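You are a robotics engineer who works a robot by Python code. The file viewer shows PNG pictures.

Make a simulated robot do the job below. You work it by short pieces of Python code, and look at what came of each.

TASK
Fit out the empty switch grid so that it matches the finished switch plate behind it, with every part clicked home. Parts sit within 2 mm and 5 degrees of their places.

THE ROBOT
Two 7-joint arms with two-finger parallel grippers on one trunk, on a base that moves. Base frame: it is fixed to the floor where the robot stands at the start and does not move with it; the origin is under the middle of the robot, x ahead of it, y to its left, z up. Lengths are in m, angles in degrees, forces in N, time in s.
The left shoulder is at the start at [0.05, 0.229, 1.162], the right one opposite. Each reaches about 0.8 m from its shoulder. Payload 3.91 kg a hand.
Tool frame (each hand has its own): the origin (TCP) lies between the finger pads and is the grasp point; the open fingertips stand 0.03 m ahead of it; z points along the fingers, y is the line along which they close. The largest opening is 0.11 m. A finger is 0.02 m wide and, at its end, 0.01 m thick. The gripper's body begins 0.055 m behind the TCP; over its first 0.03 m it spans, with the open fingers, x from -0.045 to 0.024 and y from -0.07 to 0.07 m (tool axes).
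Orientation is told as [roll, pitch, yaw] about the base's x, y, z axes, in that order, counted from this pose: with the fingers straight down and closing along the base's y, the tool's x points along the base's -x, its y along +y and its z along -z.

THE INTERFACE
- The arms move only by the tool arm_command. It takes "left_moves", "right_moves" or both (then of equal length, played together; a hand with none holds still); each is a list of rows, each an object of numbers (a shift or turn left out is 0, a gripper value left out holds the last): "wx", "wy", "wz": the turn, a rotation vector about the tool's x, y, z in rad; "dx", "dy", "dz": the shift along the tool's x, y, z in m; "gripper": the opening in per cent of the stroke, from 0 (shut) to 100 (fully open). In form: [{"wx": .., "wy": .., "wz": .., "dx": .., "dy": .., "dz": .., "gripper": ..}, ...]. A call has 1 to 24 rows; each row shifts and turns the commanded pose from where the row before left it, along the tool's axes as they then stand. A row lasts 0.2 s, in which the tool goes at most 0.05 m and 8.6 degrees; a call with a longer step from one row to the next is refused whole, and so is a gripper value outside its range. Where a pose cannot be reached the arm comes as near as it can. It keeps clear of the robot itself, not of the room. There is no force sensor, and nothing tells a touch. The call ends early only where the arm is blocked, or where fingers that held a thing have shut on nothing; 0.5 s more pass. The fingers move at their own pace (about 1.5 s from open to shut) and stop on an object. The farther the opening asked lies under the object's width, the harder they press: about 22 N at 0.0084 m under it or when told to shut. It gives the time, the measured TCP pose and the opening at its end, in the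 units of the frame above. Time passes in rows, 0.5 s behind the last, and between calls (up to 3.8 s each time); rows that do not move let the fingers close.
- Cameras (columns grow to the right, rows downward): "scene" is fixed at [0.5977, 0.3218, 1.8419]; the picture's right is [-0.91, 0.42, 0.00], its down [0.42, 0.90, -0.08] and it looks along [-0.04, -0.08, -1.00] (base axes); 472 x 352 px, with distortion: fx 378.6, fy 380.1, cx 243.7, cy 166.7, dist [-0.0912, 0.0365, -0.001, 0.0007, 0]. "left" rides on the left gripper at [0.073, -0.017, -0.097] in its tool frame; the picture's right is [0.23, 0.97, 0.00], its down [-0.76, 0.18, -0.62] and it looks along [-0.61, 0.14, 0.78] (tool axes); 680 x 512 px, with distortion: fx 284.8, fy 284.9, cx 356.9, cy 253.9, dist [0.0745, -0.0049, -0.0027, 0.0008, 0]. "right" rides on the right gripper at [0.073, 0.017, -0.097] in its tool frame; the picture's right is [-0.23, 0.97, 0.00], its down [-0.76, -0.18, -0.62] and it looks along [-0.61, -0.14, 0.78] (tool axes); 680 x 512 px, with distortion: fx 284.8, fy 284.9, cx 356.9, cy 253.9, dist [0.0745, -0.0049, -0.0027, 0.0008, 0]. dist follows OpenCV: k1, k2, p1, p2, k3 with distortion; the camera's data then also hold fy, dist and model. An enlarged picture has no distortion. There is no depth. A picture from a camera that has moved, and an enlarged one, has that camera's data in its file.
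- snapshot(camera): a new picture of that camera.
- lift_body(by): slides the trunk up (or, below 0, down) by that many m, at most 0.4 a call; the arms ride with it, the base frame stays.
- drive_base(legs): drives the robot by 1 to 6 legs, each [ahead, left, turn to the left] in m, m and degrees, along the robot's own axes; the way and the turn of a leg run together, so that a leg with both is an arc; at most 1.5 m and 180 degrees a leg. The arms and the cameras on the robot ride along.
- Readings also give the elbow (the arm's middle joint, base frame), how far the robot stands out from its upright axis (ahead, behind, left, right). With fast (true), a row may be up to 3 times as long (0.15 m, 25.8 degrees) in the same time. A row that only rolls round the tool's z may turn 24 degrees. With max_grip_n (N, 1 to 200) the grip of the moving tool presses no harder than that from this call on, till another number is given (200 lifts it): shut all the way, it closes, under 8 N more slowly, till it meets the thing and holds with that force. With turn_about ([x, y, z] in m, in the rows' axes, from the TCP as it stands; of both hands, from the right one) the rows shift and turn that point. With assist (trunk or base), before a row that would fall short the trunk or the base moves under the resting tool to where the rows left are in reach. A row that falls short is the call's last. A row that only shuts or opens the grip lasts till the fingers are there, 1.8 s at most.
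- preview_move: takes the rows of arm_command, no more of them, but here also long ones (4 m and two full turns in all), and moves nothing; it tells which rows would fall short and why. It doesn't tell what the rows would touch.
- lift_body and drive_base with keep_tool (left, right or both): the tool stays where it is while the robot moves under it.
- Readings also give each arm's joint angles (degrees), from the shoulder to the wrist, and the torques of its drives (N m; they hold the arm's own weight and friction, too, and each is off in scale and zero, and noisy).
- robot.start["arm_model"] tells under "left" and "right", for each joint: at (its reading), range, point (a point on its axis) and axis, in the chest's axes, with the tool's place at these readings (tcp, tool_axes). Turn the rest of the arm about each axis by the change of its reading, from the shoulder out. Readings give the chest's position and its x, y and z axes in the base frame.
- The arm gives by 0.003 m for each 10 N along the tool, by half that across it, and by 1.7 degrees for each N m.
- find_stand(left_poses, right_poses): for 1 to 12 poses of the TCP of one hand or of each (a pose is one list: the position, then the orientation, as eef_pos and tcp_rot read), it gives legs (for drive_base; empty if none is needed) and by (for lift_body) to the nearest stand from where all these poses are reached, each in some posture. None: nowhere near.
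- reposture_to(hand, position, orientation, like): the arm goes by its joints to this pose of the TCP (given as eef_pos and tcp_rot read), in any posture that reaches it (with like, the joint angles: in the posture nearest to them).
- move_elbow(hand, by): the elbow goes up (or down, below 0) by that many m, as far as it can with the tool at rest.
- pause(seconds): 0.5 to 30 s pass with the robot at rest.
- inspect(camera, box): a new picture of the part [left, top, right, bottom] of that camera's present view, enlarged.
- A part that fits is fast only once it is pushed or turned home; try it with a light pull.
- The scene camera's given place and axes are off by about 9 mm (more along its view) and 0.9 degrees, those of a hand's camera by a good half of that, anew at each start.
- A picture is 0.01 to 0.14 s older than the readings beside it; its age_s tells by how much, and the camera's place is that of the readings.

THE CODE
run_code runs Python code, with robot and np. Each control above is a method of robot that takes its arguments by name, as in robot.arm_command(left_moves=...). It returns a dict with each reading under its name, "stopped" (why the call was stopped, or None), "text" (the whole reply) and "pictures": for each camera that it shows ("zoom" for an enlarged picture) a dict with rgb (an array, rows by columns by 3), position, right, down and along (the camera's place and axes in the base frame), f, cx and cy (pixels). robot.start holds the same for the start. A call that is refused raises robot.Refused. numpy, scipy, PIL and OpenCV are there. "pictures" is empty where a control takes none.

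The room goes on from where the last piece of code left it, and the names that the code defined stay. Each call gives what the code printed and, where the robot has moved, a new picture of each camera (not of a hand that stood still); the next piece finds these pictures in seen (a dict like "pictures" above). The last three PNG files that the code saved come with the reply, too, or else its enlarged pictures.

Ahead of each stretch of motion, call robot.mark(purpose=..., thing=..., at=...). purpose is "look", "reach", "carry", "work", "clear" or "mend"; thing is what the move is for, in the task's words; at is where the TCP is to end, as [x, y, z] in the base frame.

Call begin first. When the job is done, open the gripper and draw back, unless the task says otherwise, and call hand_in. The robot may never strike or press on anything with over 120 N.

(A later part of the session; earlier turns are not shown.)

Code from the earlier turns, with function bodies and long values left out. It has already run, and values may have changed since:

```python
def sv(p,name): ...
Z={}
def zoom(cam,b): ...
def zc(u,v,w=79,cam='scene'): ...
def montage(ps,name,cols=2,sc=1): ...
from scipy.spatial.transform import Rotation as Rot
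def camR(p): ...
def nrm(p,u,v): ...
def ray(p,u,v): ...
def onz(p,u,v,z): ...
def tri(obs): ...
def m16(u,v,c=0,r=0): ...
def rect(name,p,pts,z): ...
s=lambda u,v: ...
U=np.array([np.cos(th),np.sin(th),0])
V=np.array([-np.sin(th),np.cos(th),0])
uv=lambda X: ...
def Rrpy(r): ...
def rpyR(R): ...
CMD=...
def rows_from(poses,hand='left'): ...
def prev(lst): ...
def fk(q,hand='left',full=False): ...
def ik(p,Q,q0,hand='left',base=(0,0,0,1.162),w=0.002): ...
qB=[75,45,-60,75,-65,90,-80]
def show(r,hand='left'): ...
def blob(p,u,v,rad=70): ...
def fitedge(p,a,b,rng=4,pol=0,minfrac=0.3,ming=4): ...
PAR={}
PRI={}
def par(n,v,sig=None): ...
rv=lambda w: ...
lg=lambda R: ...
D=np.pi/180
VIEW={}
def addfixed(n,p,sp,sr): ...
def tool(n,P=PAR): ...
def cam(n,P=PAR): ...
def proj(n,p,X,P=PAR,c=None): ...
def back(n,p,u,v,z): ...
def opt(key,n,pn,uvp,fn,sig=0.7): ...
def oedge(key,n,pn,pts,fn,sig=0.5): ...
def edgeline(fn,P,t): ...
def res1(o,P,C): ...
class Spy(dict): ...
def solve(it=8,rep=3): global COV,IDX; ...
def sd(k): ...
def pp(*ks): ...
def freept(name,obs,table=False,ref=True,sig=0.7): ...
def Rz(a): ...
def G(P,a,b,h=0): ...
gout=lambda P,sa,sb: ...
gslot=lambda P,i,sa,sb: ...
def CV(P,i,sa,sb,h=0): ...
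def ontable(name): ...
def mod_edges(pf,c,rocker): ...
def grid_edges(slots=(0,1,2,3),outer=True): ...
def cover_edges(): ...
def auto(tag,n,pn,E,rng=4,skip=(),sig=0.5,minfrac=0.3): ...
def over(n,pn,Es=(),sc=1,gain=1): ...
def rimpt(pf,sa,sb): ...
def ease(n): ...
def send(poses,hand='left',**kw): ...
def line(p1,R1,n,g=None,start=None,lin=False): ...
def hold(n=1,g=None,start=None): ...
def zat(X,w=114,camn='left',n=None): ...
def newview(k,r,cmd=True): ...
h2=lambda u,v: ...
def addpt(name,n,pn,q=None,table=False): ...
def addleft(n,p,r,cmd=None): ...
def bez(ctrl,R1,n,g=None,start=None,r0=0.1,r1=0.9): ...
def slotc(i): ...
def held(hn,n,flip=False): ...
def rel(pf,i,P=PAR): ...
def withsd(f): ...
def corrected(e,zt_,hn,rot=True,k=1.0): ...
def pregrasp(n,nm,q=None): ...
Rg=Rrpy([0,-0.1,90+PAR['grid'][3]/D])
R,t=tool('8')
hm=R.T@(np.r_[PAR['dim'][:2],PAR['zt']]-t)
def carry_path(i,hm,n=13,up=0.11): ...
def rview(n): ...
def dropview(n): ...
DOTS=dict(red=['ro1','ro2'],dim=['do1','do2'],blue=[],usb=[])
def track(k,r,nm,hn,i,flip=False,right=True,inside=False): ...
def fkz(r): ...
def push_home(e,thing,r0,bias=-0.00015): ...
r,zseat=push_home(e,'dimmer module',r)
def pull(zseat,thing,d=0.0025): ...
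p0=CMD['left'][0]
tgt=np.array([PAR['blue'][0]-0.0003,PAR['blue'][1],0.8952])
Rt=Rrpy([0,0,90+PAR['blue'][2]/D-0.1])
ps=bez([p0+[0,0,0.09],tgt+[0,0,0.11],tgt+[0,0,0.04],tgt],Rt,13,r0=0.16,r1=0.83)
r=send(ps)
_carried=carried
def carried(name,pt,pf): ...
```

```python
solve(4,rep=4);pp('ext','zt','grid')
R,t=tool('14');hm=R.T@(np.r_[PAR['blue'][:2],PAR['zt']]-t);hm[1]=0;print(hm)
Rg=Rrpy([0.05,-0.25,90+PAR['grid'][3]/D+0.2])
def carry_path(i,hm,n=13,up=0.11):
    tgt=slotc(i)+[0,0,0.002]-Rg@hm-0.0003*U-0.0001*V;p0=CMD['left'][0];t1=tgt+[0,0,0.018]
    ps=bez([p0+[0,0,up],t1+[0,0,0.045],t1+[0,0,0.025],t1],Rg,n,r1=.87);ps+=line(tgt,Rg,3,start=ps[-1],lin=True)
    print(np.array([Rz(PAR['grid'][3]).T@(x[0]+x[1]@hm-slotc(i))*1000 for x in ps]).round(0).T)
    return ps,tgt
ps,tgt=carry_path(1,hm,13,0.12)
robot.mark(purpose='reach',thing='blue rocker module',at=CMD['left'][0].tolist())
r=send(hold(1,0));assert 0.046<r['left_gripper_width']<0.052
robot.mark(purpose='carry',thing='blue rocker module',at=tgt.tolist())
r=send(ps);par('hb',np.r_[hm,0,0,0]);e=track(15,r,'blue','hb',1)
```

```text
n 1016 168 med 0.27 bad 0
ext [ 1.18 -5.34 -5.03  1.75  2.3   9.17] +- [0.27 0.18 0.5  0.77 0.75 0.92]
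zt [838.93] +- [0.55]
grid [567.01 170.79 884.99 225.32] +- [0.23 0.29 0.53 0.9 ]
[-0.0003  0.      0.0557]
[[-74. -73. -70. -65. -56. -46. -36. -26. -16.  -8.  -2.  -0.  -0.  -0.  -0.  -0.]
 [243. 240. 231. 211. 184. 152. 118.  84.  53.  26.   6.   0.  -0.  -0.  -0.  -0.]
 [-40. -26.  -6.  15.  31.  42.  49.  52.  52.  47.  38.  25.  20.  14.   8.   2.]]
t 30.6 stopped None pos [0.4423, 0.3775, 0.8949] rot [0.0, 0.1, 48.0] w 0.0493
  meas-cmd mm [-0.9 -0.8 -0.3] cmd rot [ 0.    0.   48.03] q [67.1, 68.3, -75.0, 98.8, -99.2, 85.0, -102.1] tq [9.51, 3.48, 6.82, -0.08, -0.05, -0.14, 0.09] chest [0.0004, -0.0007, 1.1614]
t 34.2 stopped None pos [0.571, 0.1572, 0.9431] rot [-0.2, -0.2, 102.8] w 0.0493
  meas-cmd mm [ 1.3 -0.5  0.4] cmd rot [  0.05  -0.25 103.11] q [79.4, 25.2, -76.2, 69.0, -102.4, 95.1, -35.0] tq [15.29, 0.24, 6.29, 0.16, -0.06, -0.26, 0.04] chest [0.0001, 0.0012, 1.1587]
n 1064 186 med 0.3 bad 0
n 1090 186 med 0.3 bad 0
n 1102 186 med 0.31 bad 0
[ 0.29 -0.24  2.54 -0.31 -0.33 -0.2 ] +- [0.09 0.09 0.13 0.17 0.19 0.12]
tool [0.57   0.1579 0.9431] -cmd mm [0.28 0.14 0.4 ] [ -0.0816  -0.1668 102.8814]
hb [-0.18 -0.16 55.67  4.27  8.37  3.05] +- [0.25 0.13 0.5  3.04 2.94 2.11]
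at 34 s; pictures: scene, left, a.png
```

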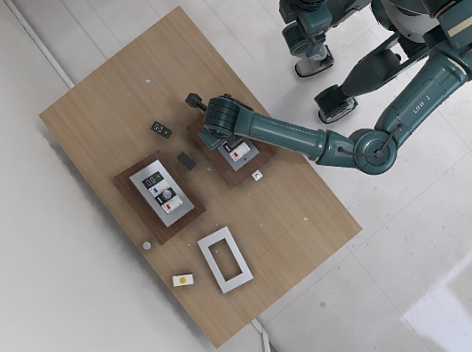

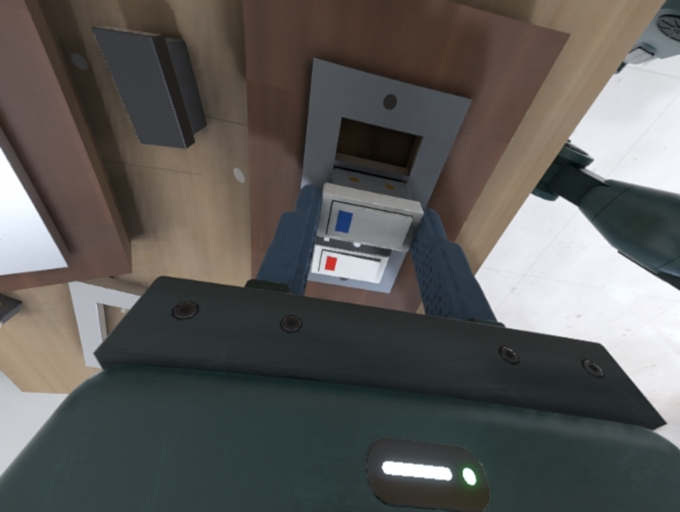

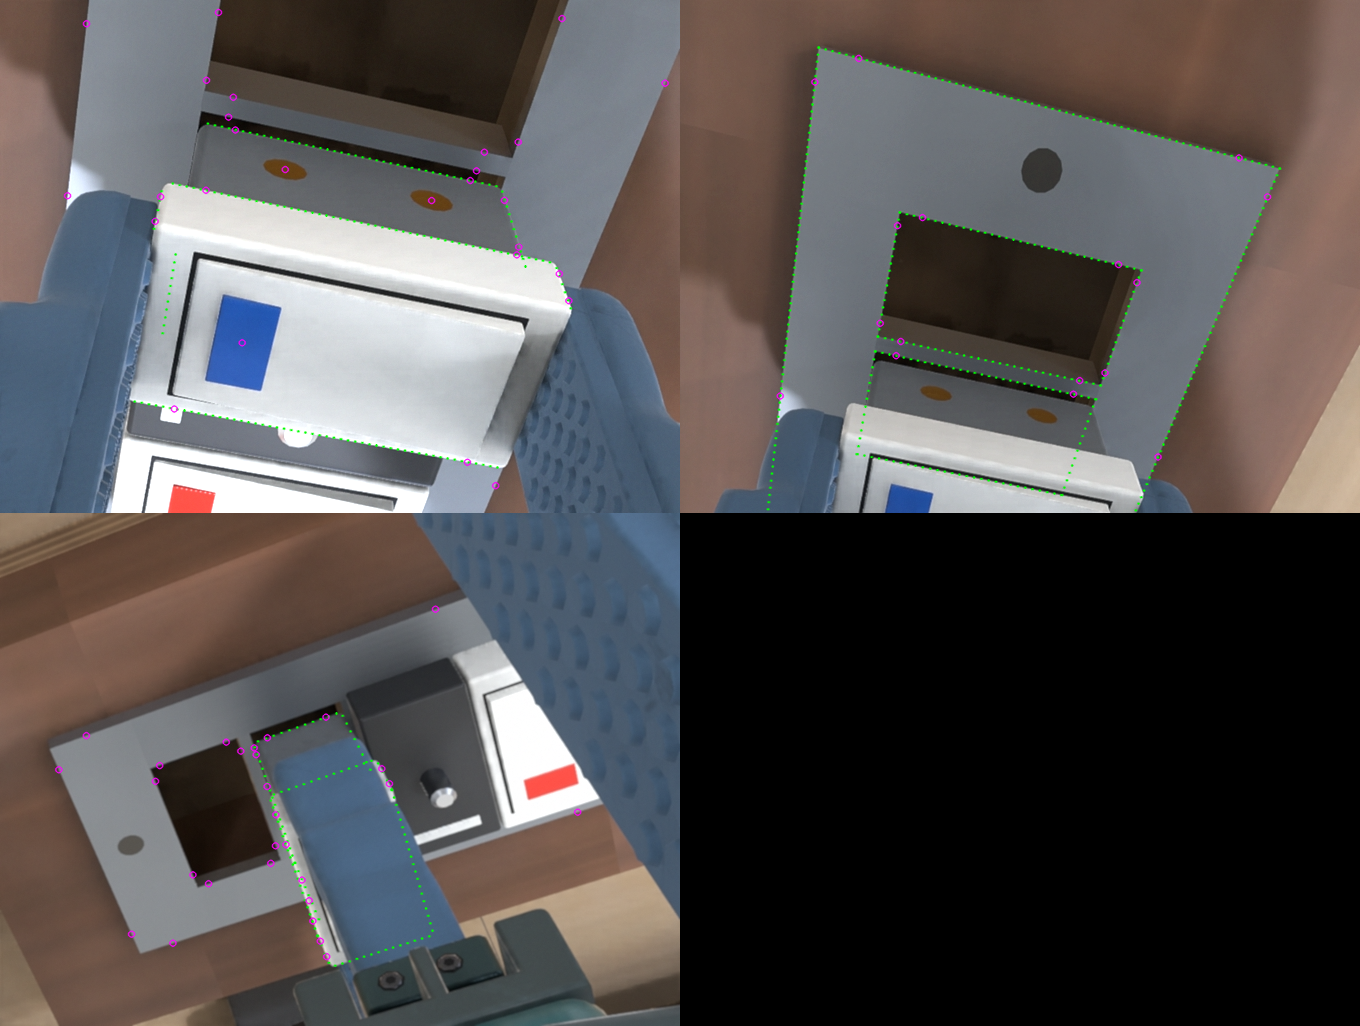

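```python
e2=e.copy();e2[1]*=0.7
p1,R1=corrected(e2,1.0,'hb',rot=False,k=1.0);ps=line(p1,R1,1);ps+=line(p1-[0,0,0.0045],R1,2,start=ps[-1])
robot.mark(purpose='carry',thing='blue rocker module',at=ps[-1][0].tolist())
r=send(ps);e=track(16,r,'blue','hb',1,inside=True)
```

```text
t 34.9 stopped None pos [0.57, 0.1588, 0.9383] rot [-0.1, -0.2, 102.8] w 0.0493
  meas-cmd mm [0.6 1.  1.6] cmd rot [  0.05  -0.25 103.11] q [78.9, 25.3, -76.4, 69.1, -102.7, 94.6, -35.1] tq [15.34, -0.17, 6.13, 0.13, -0.08, -0.16, 0.02] chest [-0.0, 0.0012, 1.1587]
n 1150 204 med 0.31 bad 0
n 1168 204 med 0.31 bad 0
n 1176 204 med 0.32 bad 0
[-0.19  0.32 -2.8   0.08 -0.3  -0.22] +- [0.08 0.18 0.14 0.33 0.16 0.11]
tool [0.5695 0.1582 0.9378] -cmd mm [0.04 0.4  1.09] [ -0.077   -0.1939 102.8469]
h16 [-0.26 -0.16 55.5   3.87  2.05  2.8 ] +- [0.21 0.08 0.43 2.39 5.7  1.87]
at 35 s; pictures: scene, left, a.png
```

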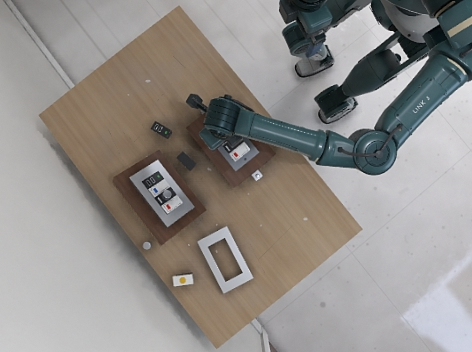

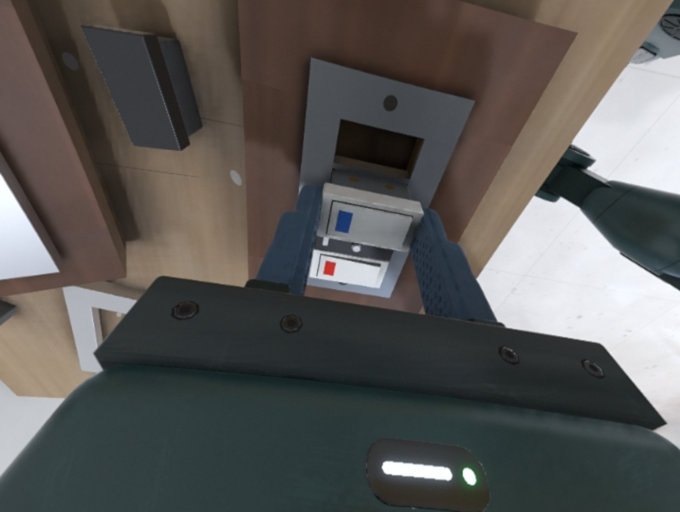

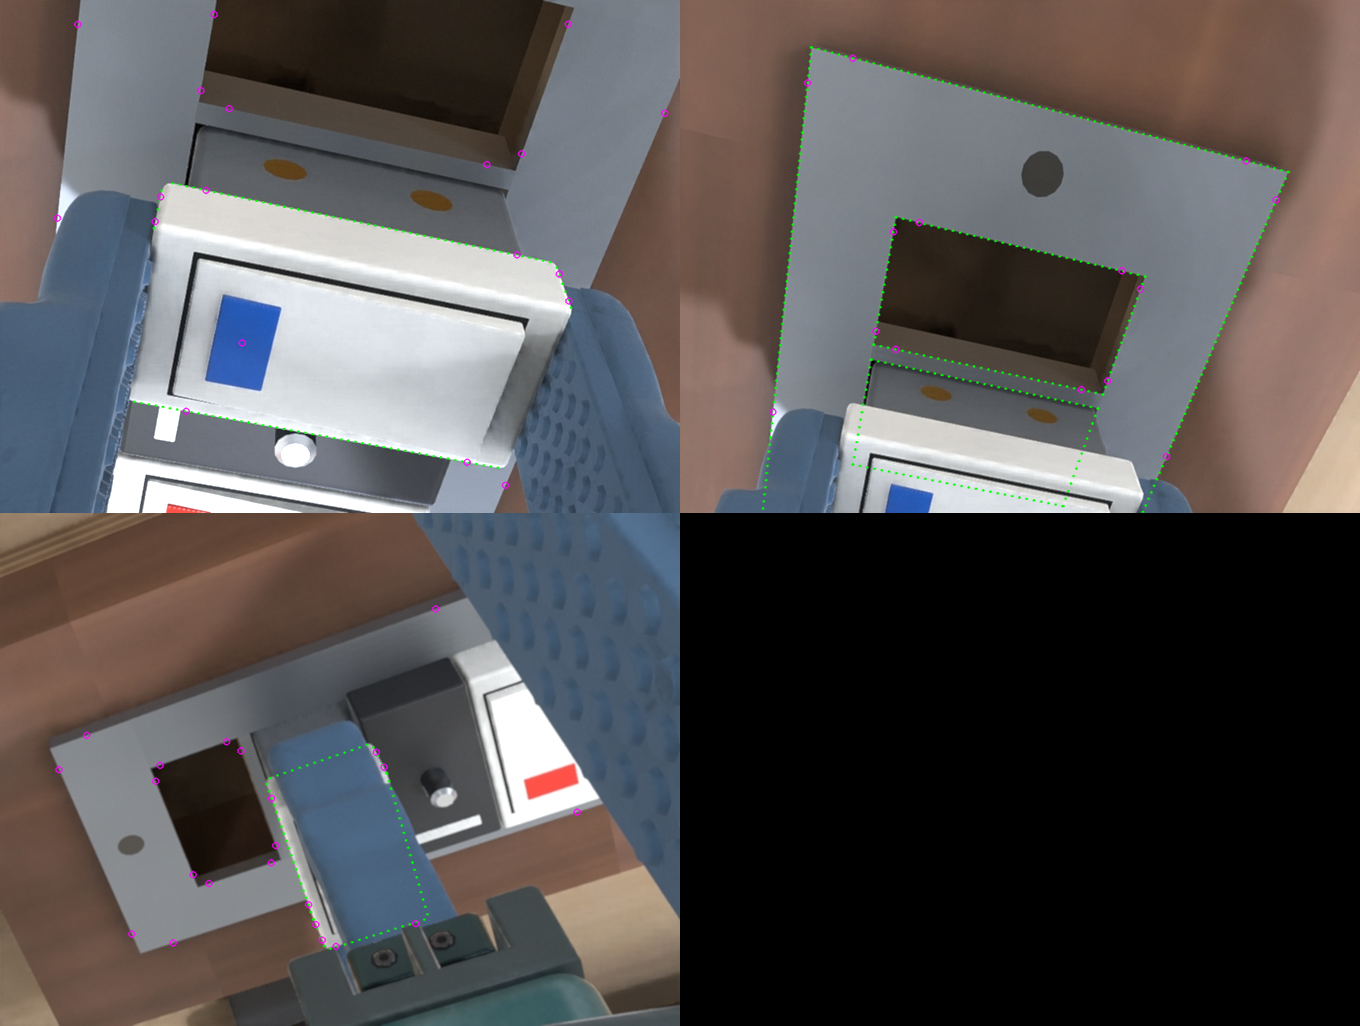

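```python
dropview('16')
r,zseat=push_home(e,'blue rocker module',r,bias=-0.0005);print(zseat);e=track(17,r,'blue','hb',1,inside=True,right=False);dropview('17')
if e[2]<-23.7:
    r=pull(zseat,'blue rocker module',0.003);e=track(18,r,'blue','hb',1,inside=True,right=False)
```

```text
t 36.0 stopped None pos [0.5686, 0.158, 0.9258] rot [-0.3, -0.1, 102.8] w 0.0493
  meas-cmd mm [-0.9  0.6  2.3] cmd rot [  0.05  -0.25 103.11] q [77.8, 25.3, -76.8, 68.9, -103.3, 93.1, -35.2] tq [13.15, 0.53, 5.19, 0.39, 0.01, -0.1, 0.12] chest [-0.0002, 0.0011, 1.1587]
lag 0.001013313486855627
t 37.0 stopped None pos [0.5708, 0.1578, 0.9167] rot [-0.3, -0.2, 102.8] w 0.0493
  meas-cmd mm [1.3 0.4 7. ] cmd rot [  0.05  -0.25 103.11] q [77.0, 24.9, -77.2, 68.0, -103.8, 92.2, -35.6] tq [10.28, -0.8, 3.41, -0.08, 0.11, -0.61, 0.0] chest [-0.0015, -0.0012, 1.1607]
0.9154668904006005
n 1130 198 med 0.31 bad 0
n 1150 198 med 0.31 bad 0
n 1150 198 med 0.31 bad 0
[  0.59  -0.21 -23.81  -0.11  -0.46  -0.23] +- [0.1  0.22 0.23 0.36 0.16 0.13]
tool [0.5702 0.1579 0.9166] -cmd mm [0.64 0.59 6.91] [ -0.2445  -0.1792 102.8544]
h17 [-0.15 -0.16 55.46  3.81  5.07  3.05] +- [0.22 0.08 0.46 2.45 6.16 2.23]
t 37.7 stopped None pos [0.5708, 0.1578, 0.9167] rot [-0.2, -0.2, 102.8] w 0.0493
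  meas-cmd mm [ 1.3  0.4 -1.8] cmd rot [  0.05  -0.25 103.11] q [77.1, 25.1, -77.2, 68.6, -103.7, 92.4, -35.3] tq [18.21, -0.78, 7.3, 1.09, 0.38, 0.16, 0.03] chest [0.0013, 0.0007, 1.16]
n 1130 198 med 0.31 bad 0
n 1150 198 med 0.31 bad 0
n 1150 198 med 0.32 bad 0
[  0.52  -0.15 -23.72  -0.01  -0.33  -0.17] +- [0.1  0.22 0.23 0.36 0.16 0.13]
tool [0.5701 0.1579 0.9167] -cmd mm [ 0.6   0.55 -1.75] [ -0.1391  -0.2662 102.9018]
h18 [-0.17 -0.17 55.48  3.4   4.75  3.05] +- [0.22 0.08 0.46 2.46 6.17 2.23]
at 38 s; pictures: scene, left, a.png
```

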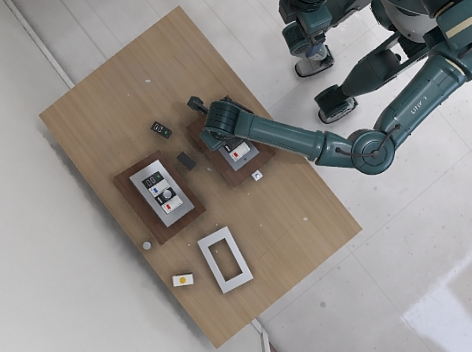

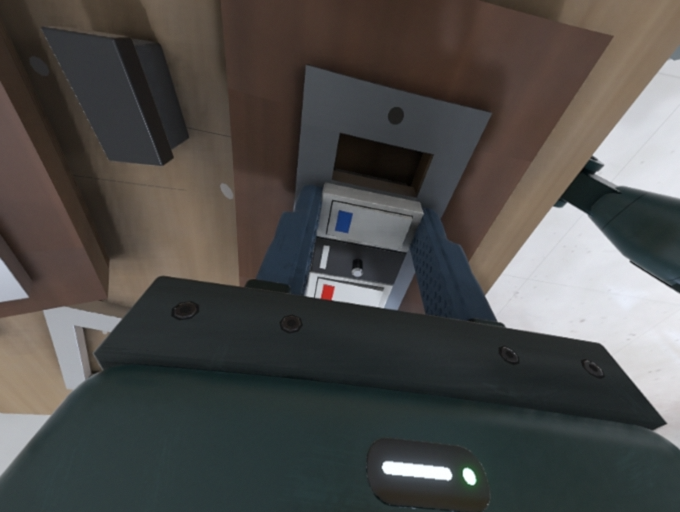

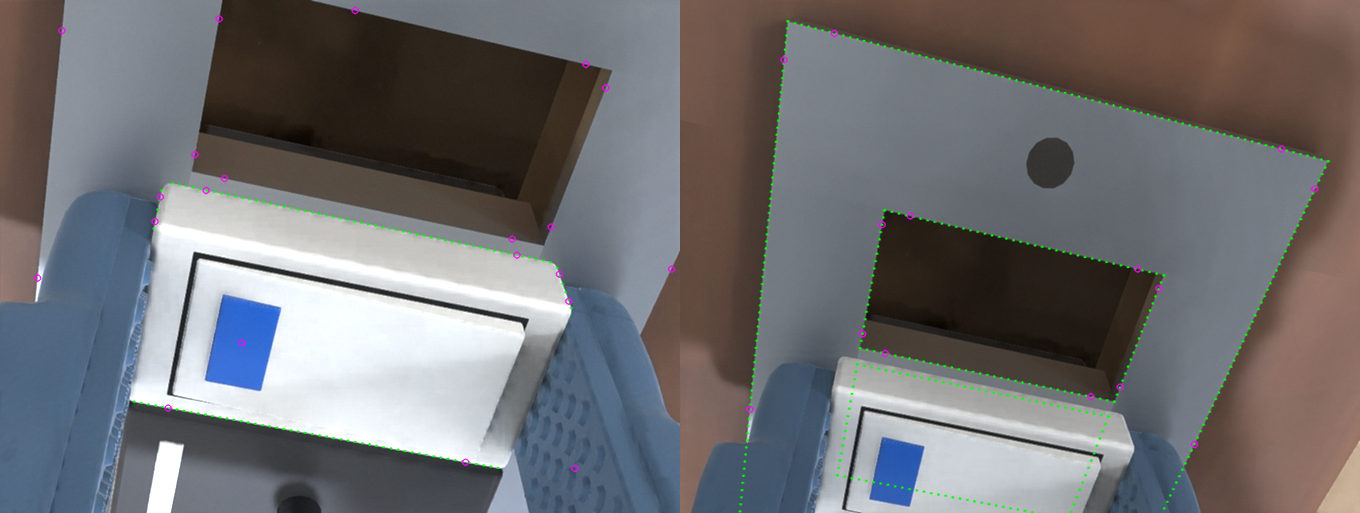

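```python
dropview('18');solve(3,rep=5)
zt=PAR['zt'][0]
P4=np.array([back('S',Z['usb'],*m16(*q),zt+0.036) for q in [(220,75),(366,162),(323,235),(176,147)]]);print(P4.mean(0),np.linalg.norm(np.roll(P4,-1,0)-P4,axis=1))
g_=back('S',Z['usb'],*blob(Z['usb'],*m16(322,184)),zt+0.036);print(g_)
par('usb',[*P4.mean(0)[:2],-56.6*D])
for rng in(3,2):auto('usb','S','usb',mod_edges(ontable('usb'),cam('S')[1],0),rng,sig=.7);solve(3,rep=5)
pp('usb');print(PAR['usb'][2]/D)
kn=back('S',Z['yellow'],*m16(957,117,1),zt+0.02);print(kn)
base=(0.154,0.067,-32,1.16);Rb=Rz(base[2]*D)
seq=[[0.57,0.158,0.98,103],[*PAR['usb'][:2],0.97,33.4],[*PAR['usb'][:2],0.895,33.4],[*PAR['usb'][:2],0.98,33.4],[0.575,0.134,0.98,103],[0.575,0.134,0.91,103],[0.575,0.134,0.97,103],[0.713,0.441,0.96,92],[0.713,0.441,0.872,92],[0.713,0.441,0.97,92],[0.567,0.171,0.97,103],[0.567,0.171,0.905,103],[0.567,0.171,0.98,103],[kn[0],kn[1],0.98,103],[kn[0],kn[1],0.872,103],[kn[0],kn[1],0.98,103],[0.564,0.183,0.98,103],[0.564,0.183,0.92,103]]
ps=[(CMD['left'][0]+[0,0,0.06],CMD['left'][1],None)]
q=qB
for a in seq:
    q,e_,el=ik(a[:3],Rrpy([0,0,a[3]]),q,base=base);print(np.array(a),q.round(0),round(e_,2))
    ps.append((Rb.T@(np.array(a[:3])-[base[0],base[1],0]),Rb.T@Rrpy([0,0,a[3]]),None))
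print(robot.preview_move(left_moves=rows_from(ps))['text'])
montage([over('S','usb',[mod_edges(ontable('usb'),cam('S')[1],0)],3)[:600,200:900]],'a.png',1)
```

```text
n 1102 186 med 0.31 bad 0
[0.7188 0.0625 0.8748] [0.0481 0.0237 0.0484 0.0236]
[0.7096 0.0759 0.8748]
n 1114 189 med 0.31 bad 0
n 1114 189 med 0.31 bad 0
usb [ 718.62   62.68 -985.09] +- [0.41 0.42 7.76]
-56.4413967928179
[0.8823 0.319  0.8588]
[  0.57    0.158   0.98  103.   ] [ 69.  80. -66. 136. -90.  95.  10.] 0.0
[ 0.7186  0.0627  0.97   33.4   ] [ 77.  55. -72.  96. -97.  98. -75.] 0.0
[ 0.7186  0.0627  0.895  33.4   ] [  70.   54.  -76.   95. -102.   89.  -76.] 0.0
[ 0.7186  0.0627  0.98   33.4   ] [ 78.  55. -72.  96. -96.  99. -75.] 0.0
[  0.575   0.134   0.98  103.   ] [ 75.  75. -71. 134. -90.  96.  13.] 0.0
[  0.575   0.134   0.91  103.   ] [  66.   74.  -78.  132. -102.   86.   13.] 0.0
[  0.575   0.134   0.97  103.   ] [ 74.  75. -72. 134. -92.  94.  13.] 0.0
[ 0.713  0.441  0.96  92.   ] [ 75. 106. -81.  94. -86.  84. -68.] 0.0
[ 0.713  0.441  0.872 92.   ] [ 70. 102. -92.  91. -86.  68. -68.] 0.0
[ 0.713  0.441  0.97  92.   ] [ 74. 106. -79.  94. -86.  86. -68.] 0.0
[  0.567   0.171   0.97  103.   ] [ 77.  84. -77. 138. -90.  91.   8.] 0.0
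[  0.567   0.171   0.905 103.   ] [  69.   83.  -84.  136. -102.   82.    9.] 0.0
[  0.567   0.171   0.98  103.   ] [ 78.  84. -76. 138. -89.  93.   8.] 0.0
[  0.8823   0.319    0.98   103.    ] [ 85.  65. -79.  49. -96.  94. -61.] 0.0
[  0.8823   0.319    0.872  103.    ] [ 72.  62. -80.  45. -92.  80. -62.] 0.0
[  0.8823   0.319    0.98   103.    ] [ 85.  64. -78.  49. -96.  94. -61.] 0.0
[  0.564   0.183   0.98  103.   ] [ 83.  87. -80. 139. -88.  92.   7.] 0.0
[  0.564   0.183   0.92  103.   ] [ 75.  87. -87. 138. -99.  83.   7.] 0.0
every row is in reach
at 38 s; pictures: scene, a.png
```

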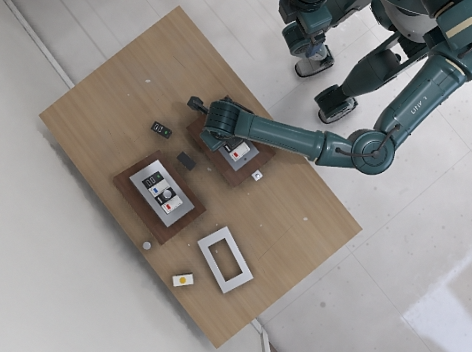

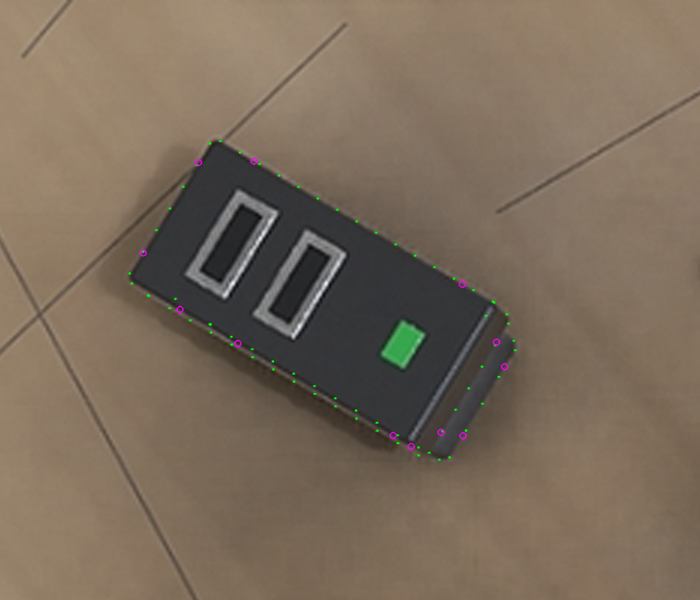

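```python
p0=CMD['left'][0];tgt=np.array([p0[0],p0[1],0.975])
robot.mark(purpose='clear',thing='blue rocker module',at=tgt.tolist())
r=send(hold(1,60)+line(tgt,None,3))
newview(19,r)
Z['19u']=zat(np.r_[PAR['usb'][:2],0.866],114,n='19');Z['19g']=zat(slotc(1.5),200,n='19');Z['19R']=zc(465,250,114,'right')
robot.mark(purpose='reach',thing='USB module',at=tgt.tolist())
r=robot.drive_base(legs=[[0.133,0.105,-32]],keep_tool='left');print(r['text'])
montage([Z['19g'],Z['19R']],'a.png')
```

```text
t 39.4 stopped None pos [0.5695, 0.159, 0.9771] rot [-0.3, -0.2, 102.8] w 0.0661
  meas-cmd mm [-0.   1.6  2.1] cmd rot [  0.05  -0.25 103.11] q [82.4, 25.5, -75.2, 69.8, -100.7, 98.4, -34.4] tq [15.39, -0.45, 6.34, 0.11, 0.0, -0.16, 0.08] chest [-0.0002, -0.0011, 1.1592]
time_s: 44.4
left_eef_pos: [0.5652, 0.1642, 0.9766]
left_tcp_rot: [-0.1, -0.3, 103.5]
left_gripper_width: 0.0661
left_joint angles: [69.7, 81.1, -66.8, 136.9, -89.9, 94.7, 10.2]
left_joint torques: [5.11, 3.08, 5.4, -0.7, -0.16, -0.22, 0.03]
left_elbow: [0.5271, 0.4623, 1.1419]
right_eef_pos: [0.477, -0.0712, 1.1283]
right_tcp_rot: [0.0, 0.0, -31.5]
right_gripper_width: 0.11
right_joint angles: [101.9, 4.5, -72.9, 95.5, -75.9, 106.4, -85.3]
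right_joint torques: [12.3, 1.07, 6.15, -1.32, -0.02, -0.01, 0.0]
right_elbow: [0.3325, -0.3191, 1.2303]
trunk travel left (down, up): [-0.379, 0.124]
robot x, y, heading: [0.1538, 0.0639, -31.7]
stands out: [0.413, 0.295, 0.596, 0.295]
chest position: [0.1535, 0.0651, 1.1595]
chest axes: [[0.853, -0.5219, 0.0], [0.5219, 0.853, 0.0002], [-0.0001, -0.0002, 1.0]]
at 44 s; pictures: scene, right, left, a.png
```

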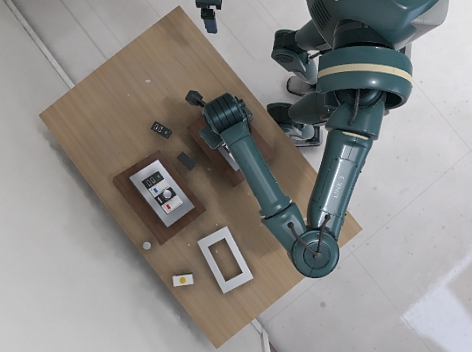

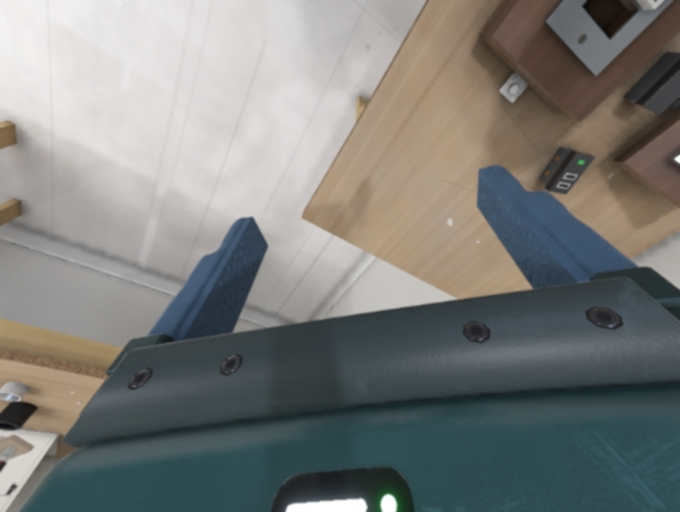

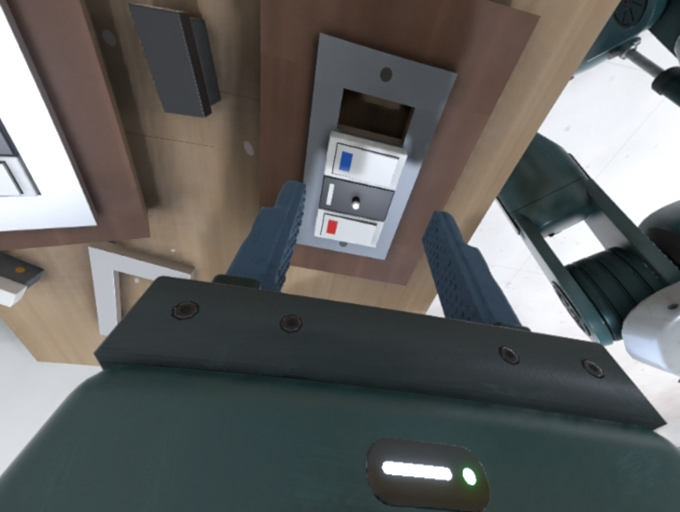

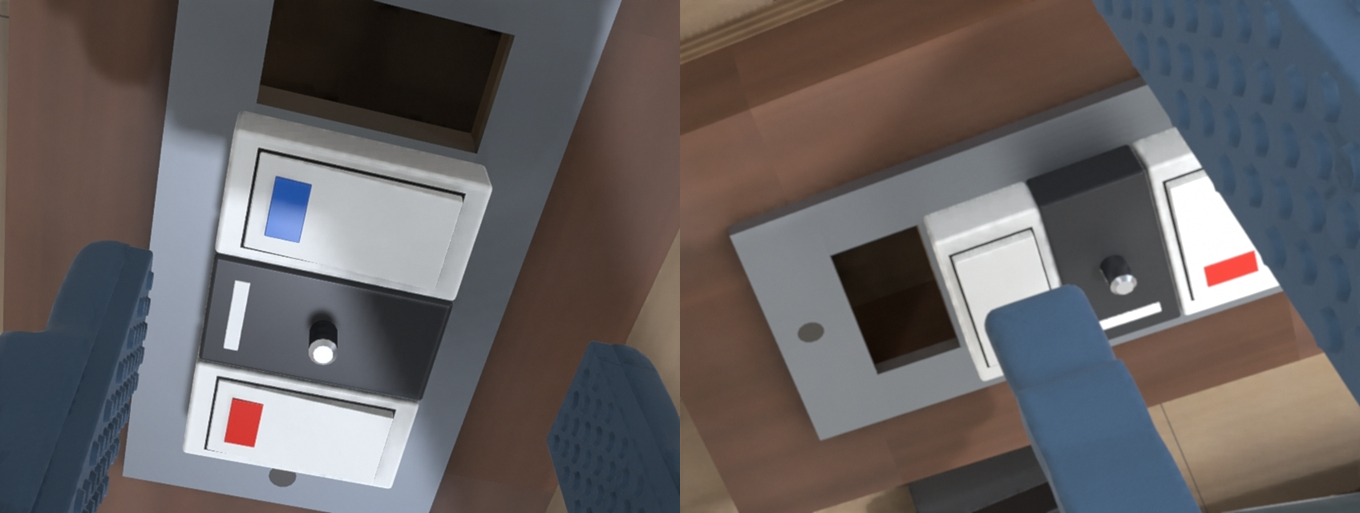

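```python
dropview('19')
CH=[np.array(r['chest position']),np.array(r['chest axes']).T]
newview(20,r,False);print(VIEW['20']['ts']);PRI['v20'][1][:]=[.003]*3+[.1*D,.1*D,.5*D]
Z['20g']=zat(slotc(0),220,n='20');Z['20h']=zat(slotc(3),165,n='20')
for rng in(10,4,3):
    auto('g','20','20g',grid_edges([0]),rng,skip=[('gs',0,1)]);auto('g','20','20h',grid_edges([]),rng);solve(3,rep=4)
print(tool('20')[1],rpyR(tool('20')[0]));pp('v20')
Z['RRg']=zc(600,45,114,'right');Z['RRu']=zc(568,168,114,'right')
# right camera: carry over its mount offset
Rn=camR(Z['RRg']);Ro=VIEW['R']['R'];Rc,tc=cam('R')
VIEW['RR']=dict(kind='f',R=Rn@Ro.T@Rc,t=Z['RRg']['position']+Rn@Ro.T@(tc-VIEW['R']['t']));par('vRR',np.zeros(6),[.001]*3+[.15*D]*3)
for rng in(9,4,3):
    auto('g','RR','RRg',grid_edges([0]),rng,skip=[('gs',0,1)]+([('go',k) for k in(0,3)] if rng>4 else []))
    if rng<9:auto('usb','RR','RRu',mod_edges(ontable('usb'),cam('RR')[1],0),rng+1,sig=.7)
    solve(3,rep=4)
pp('usb','vRR')
montage([over('20','20g',[grid_edges([0])]),over('20','20h',[grid_edges([])]),over('RR','RRg',[grid_edges([0])]),over('RR','RRu',[mod_edges(ontable('usb'),cam('RR')[1],0)])],'a.png')
```

```text
[array([0.5652, 0.1642, 0.9766]), array([0.567 , 0.164 , 0.9768]), array([0.567 , 0.1632, 0.977 ])]
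n 1138 195 med 0.31 bad 0
n 1138 195 med 0.31 bad 0
n 1138 195 med 0.31 bad 0
[0.5664 0.1636 0.9766] [ -0.1121  -0.4145 103.5818]
v20 [-0.01 -0.22 -0.14  0.25 -0.29  0.84] +- [0.26 0.23 0.22 1.32 1.56 0.84]
n 1152 201 med 0.31 bad 0
n 1176 201 med 0.31 bad 0
n 1176 201 med 0.32 bad 0
usb [ 718.58   62.71 -985.05] +- [0.36 0.34 3.84]
vRR [ 0.34  0.39 -0.41 -0.05 -0.12 -0.78] +- [0.52 0.58 0.65 1.44 1.5  1.05]
at 44 s; pictures: a.png
```

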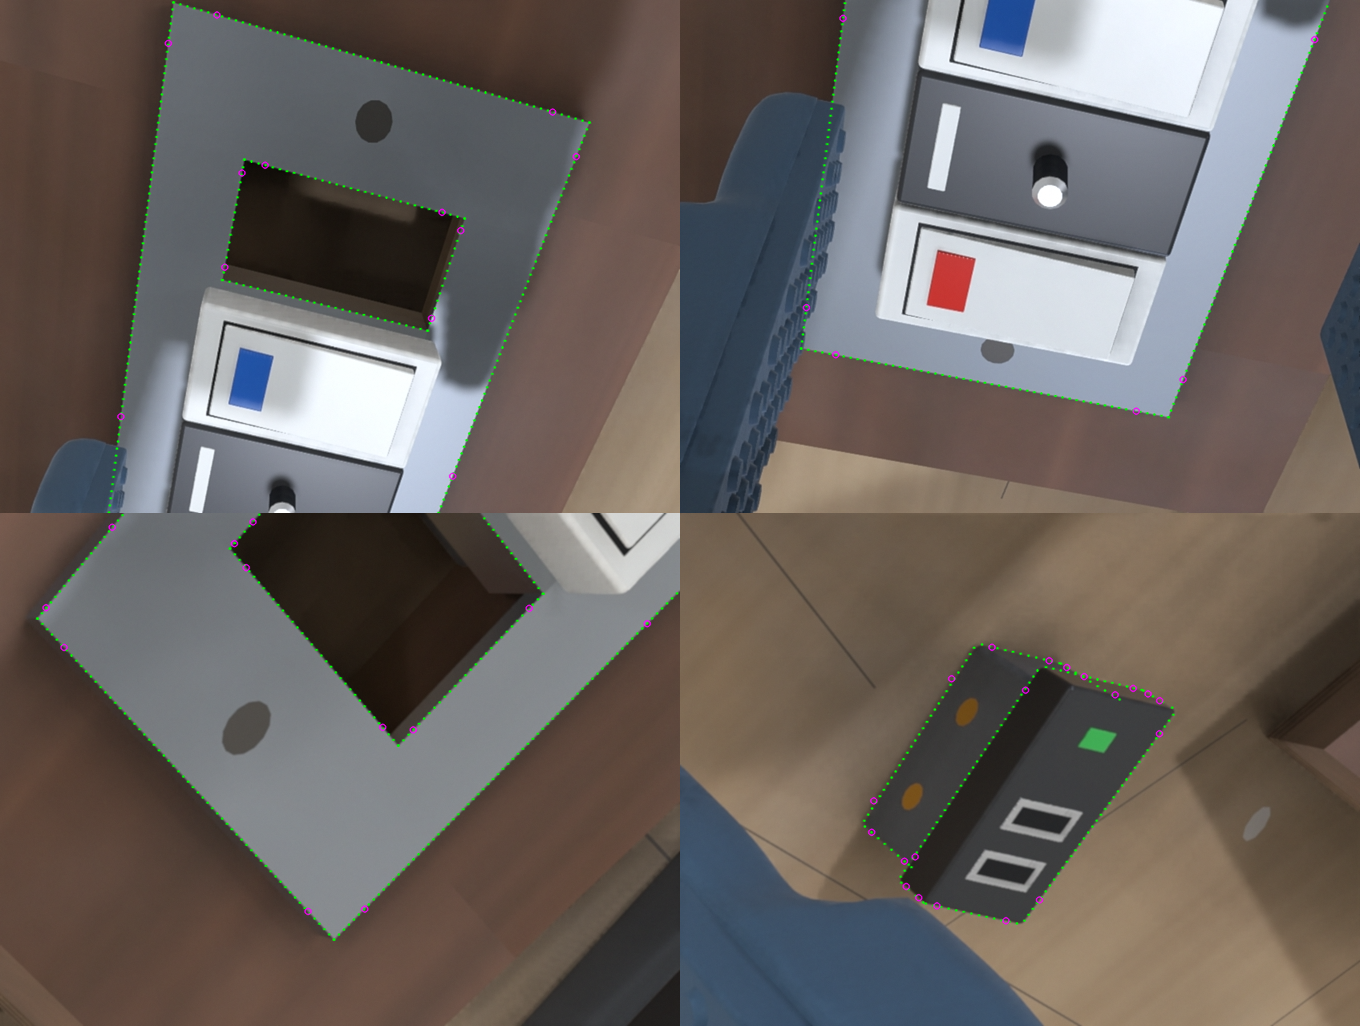

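```python
R,t=tool('20');CMD['left']=[t-[0,0,0.0007],R,60.]
tgt=np.array([PAR['usb'][0],PAR['usb'][1],0.8955]);Rt=Rrpy([0,0,90+PAR['usb'][2]/D])
robot.mark(purpose='reach',thing='USB module',at=tgt.tolist())
t1=tgt+[0,0,0.028]
r=send(bez([t1+[0,0,0.05],t1],Rt,11,r0=0,r1=1));newview(21,r,False)
freept('usbm',[('S','usb',*m16(322,184)),('RR','RRu',417,227)])
Z['21m']=zat(np.r_[PAR['usb'][:2],0.866],140,n='21');solve(3)
for rng in(9,3):auto('usb','21','21m',mod_edges(ontable('usb'),cam('21')[1],0),rng,sig=.7);solve(3,rep=4)
addpt('usbm','21','21m');solve(3,rep=4)
print(tool('21')[1],(tool('21')[1]-CMD['left'][0])*1000,rpyR(tool('21')[0]));pp('usb','usbm')
montage([over('21','21m',[mod_edges(ontable('usb'),cam('21')[1],0)])],'a.png',1)
```

```text
t 47.0 stopped None pos [0.718, 0.0619, 0.9242] rot [0.2, 0.0, 33.5] w 0.0661
  meas-cmd mm [-0.6 -0.8  0.7] cmd rot [ 0.    0.   33.56] q [70.4, 53.4, -71.1, 95.0, -101.3, 94.0, -75.7] tq [11.57, 2.62, 7.19, 0.46, -0.07, -0.14, 0.12] chest [0.1537, 0.0653, 1.1595]
n 1186 210 med 0.32 bad 5
   (('red', ('bd', 2, 1, -1)), '0', 'L1') [-3.1 -3.7]
   (('blue', ('bd', 0, -1, -1)), 'R', 'R4') [2.8 3.1]
   (('red', ('fl', 1, 1, 1)), '3', '3m') [ 3.3 -3.6]
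   (('g', ('gs', 1, 3)), 'R15', '15R') [-3.1  0.7]
   (('usb', ('bd', 0, -1, -1)), 'RR', 'RRu') [3.4 3.7]
n 1204 210 med 0.33 bad 0
n 1204 210 med 0.33 bad 0
n 1206 210 med 0.33 bad 0
[0.7184 0.0618 0.9251] [-0.1785 -0.9299  1.569 ] [ 0.2427 -0.1108 33.47  ]
usb [ 718.76   62.55 -985.99] +- [0.29 0.3  2.14]
usbm [709.89  75.86 875.2 ] +- [0.31 0.31 0.55]
at 47 s; pictures: scene, left, a.png
```

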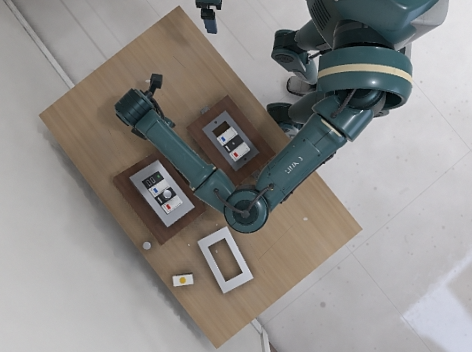

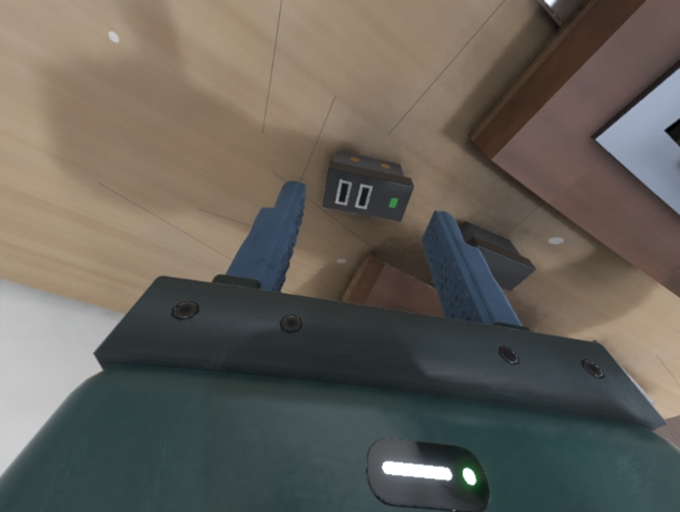

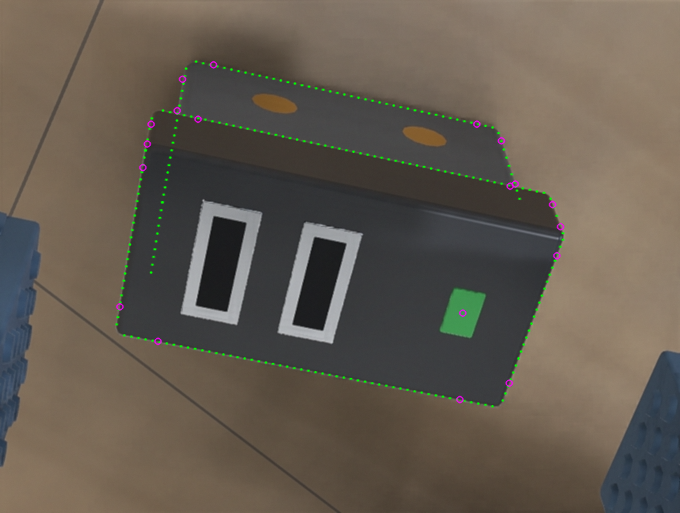

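```python
R,t=tool('21');CMD['left'][0]=CMD['left'][0]+0.8*(t-CMD['left'][0]);CMD['left'][1]=Rot.from_matrix([R,CMD['left'][1]]).mean().as_matrix()
tgt=np.array([PAR['usb'][0],PAR['usb'][1],0.8955])
r=send(line(tgt,Rt,3));newview(22,r);pregrasp('22','usb')
DOTS['usb']=['ro1','ro2']
for pt in DOTS['usb']:
    fn=carried('usb',pt,ontable('usb'));opt('u'+pt,'22','22m',blob(Z['22m'],*proj('22',Z['22m'],fn(PAR))),fn)
solve(3,rep=4);print((tool('22')[1]-CMD['left'][0])*1000)
```

```text
t 47.9 stopped None pos [0.7213, 0.0636, 0.8949] rot [0.2, 0.0, 33.7] w 0.0661
  meas-cmd mm [ 2.5  1.1 -0.6] cmd rot [ 0.    0.   33.56] q [67.5, 53.2, -72.3, 93.9, -103.3, 90.4, -76.2] tq [11.55, 2.78, 6.71, 0.84, -0.11, -0.23, 0.11] chest [0.1537, 0.0653, 1.1595]
blob moved 468 317 462.268345323741 318.1913669064748 1390
n 1214 216 med 0.33 bad 0
n 1232 216 med 0.34 bad 0
n 1232 216 med 0.34 bad 0
flange bottom centre in tool [ 1.2402 -0.8369 32.3867] yaw [ 0.207  -0.0724 33.6462] 33.50933806930806
n 1236 216 med 0.34 bad 0
[ 0.7528  1.1802 -0.2646]
at 48 s; pictures: scene, left, a.png
```

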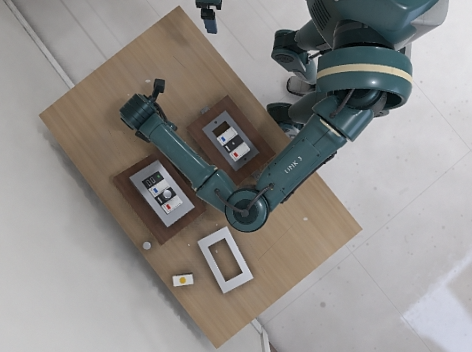

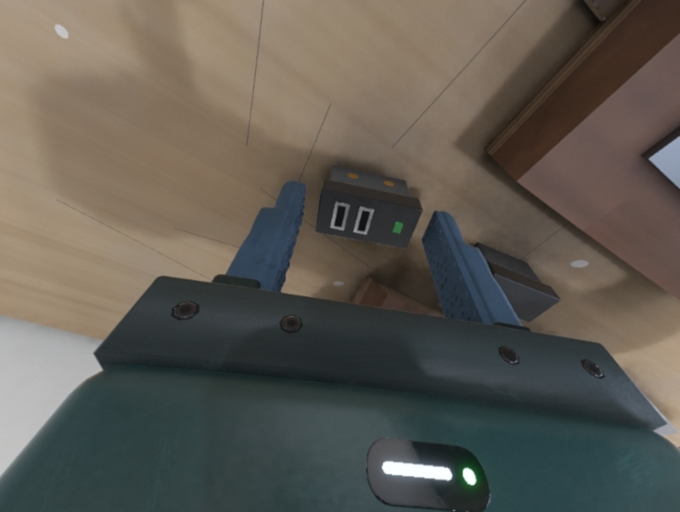

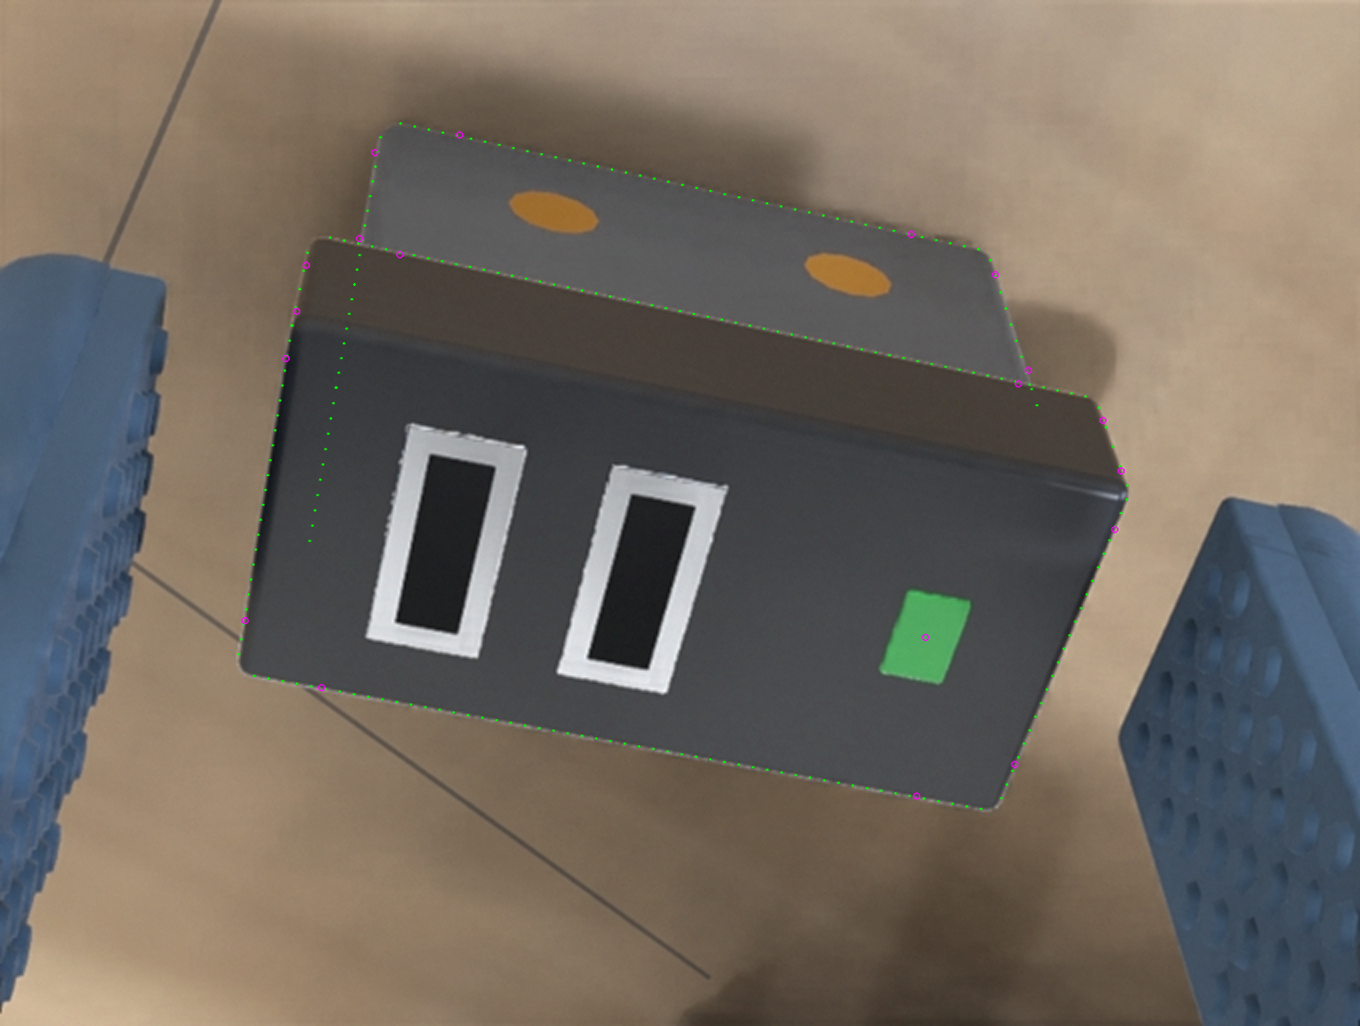

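```python
CMD['left'][0]=CMD['left'][0]+[0.0003,0.0006,-0.0002]
R,t=tool('22');hm=R.T@(np.r_[PAR['usb'][:2],PAR['zt']]-t);hm[1]=-0.0001
Rg=Rrpy([0,-0.1,90+PAR['grid'][3]/D+0.2])
tgt=slotc(0)+[0,0,0.003]-Rg@hm-0.0003*V;p0=CMD['left'][0];t1=tgt+[0,0,0.016]
ps=bez([p0+[0,0,0.09],p0+[0,0,0.10],t1+[0,0,0.03],t1],Rg,13,r0=.12,r1=.95);ps+=line(tgt,Rg,3,start=ps[-1],lin=True)
Pm=np.array([Rz(PAR['grid'][3]).T@(x[0]+x[1]@hm-slotc(0))*1000 for x in ps]);print(Pm.round(0).T)
assert all(h>10 for a,b,h in Pm[:-3] if a<120)
def rview(n):
    VIEW['R'+n]=dict(kind='f',R=VIEW['RR']['R'],t=VIEW['RR']['t']);par('vR'+n,PAR['vRR'],[.001]*3+[.1*D]*3);Z[n+'R']=zc(615,45,114,'right')
robot.mark(purpose='reach',thing='USB module',at=CMD['left'][0].tolist())
r=send(hold(1,0));assert 0.046<r['left_gripper_width']<0.052
robot.mark(purpose='carry',thing='USB module',at=tgt.tolist())
r=send(ps);par('hu',np.r_[hm,0,0,0]);e=track(23,r,'usb','hu',0)
```

```text
[[ 123.  123.  122.  120.  111.   94.   73.   53.   35.   19.    7.    1.    0.    0.    0.    0.]
 [-101. -101. -101.  -99.  -92.  -77.  -61.  -44.  -29.  -16.   -6.   -1.   -0.   -0.   -0.   -0.]
 [ -42.  -31.  -15.    6.   27.   39.   43.   43.   40.   36.   30.   23.   19.   14.    8.    3.]]
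t 48.9 stopped None pos [0.7214, 0.0638, 0.895] rot [0.0, 0.2, 33.7] w 0.0491
  meas-cmd mm [ 2.3  0.7 -0.3] cmd rot [ 0.    0.   33.56] q [67.3, 53.4, -72.1, 93.9, -103.0, 90.1, -76.4] tq [11.98, 1.8, 6.65, 0.55, -0.02, -0.19, 0.08] chest [0.1537, 0.0653, 1.1595]
t 52.5 stopped None pos [0.575, 0.1355, 0.9435] rot [-0.1, -0.1, 103.0] w 0.0491
  meas-cmd mm [-0.4  1.2 -0.9] cmd rot [  0.    -0.1  103.12] q [64.7, 73.7, -68.1, 133.1, -96.8, 93.0, 12.5] tq [6.67, 2.79, 5.68, -0.36, -0.19, -0.2, 0.11] chest [0.1533, 0.0654, 1.1597]
blob moved 472 368 470.39925373134326 374.82835820895525 804
n 1268 234 med 0.33 bad 0
n 1286 234 med 0.35 bad 0
n 1302 234 med 0.35 bad 1
   ('usbm', '23', '23m') [ 3. -7.]
[-0.36 -0.42  1.99 -0.11  0.11  0.33] +- [0.07 0.07 0.13 0.18 0.14 0.1 ]
tool [0.5751 0.1342 0.9433] -cmd mm [-0.27 -0.1  -1.1 ] [ -0.0913  -0.1172 103.0962]
hu [ 1.36  0.07 56.31 -3.45  3.92 -2.64] +- [0.21 0.11 0.45 2.41 2.94 1.94]
at 52 s; pictures: scene, left, a.png
```

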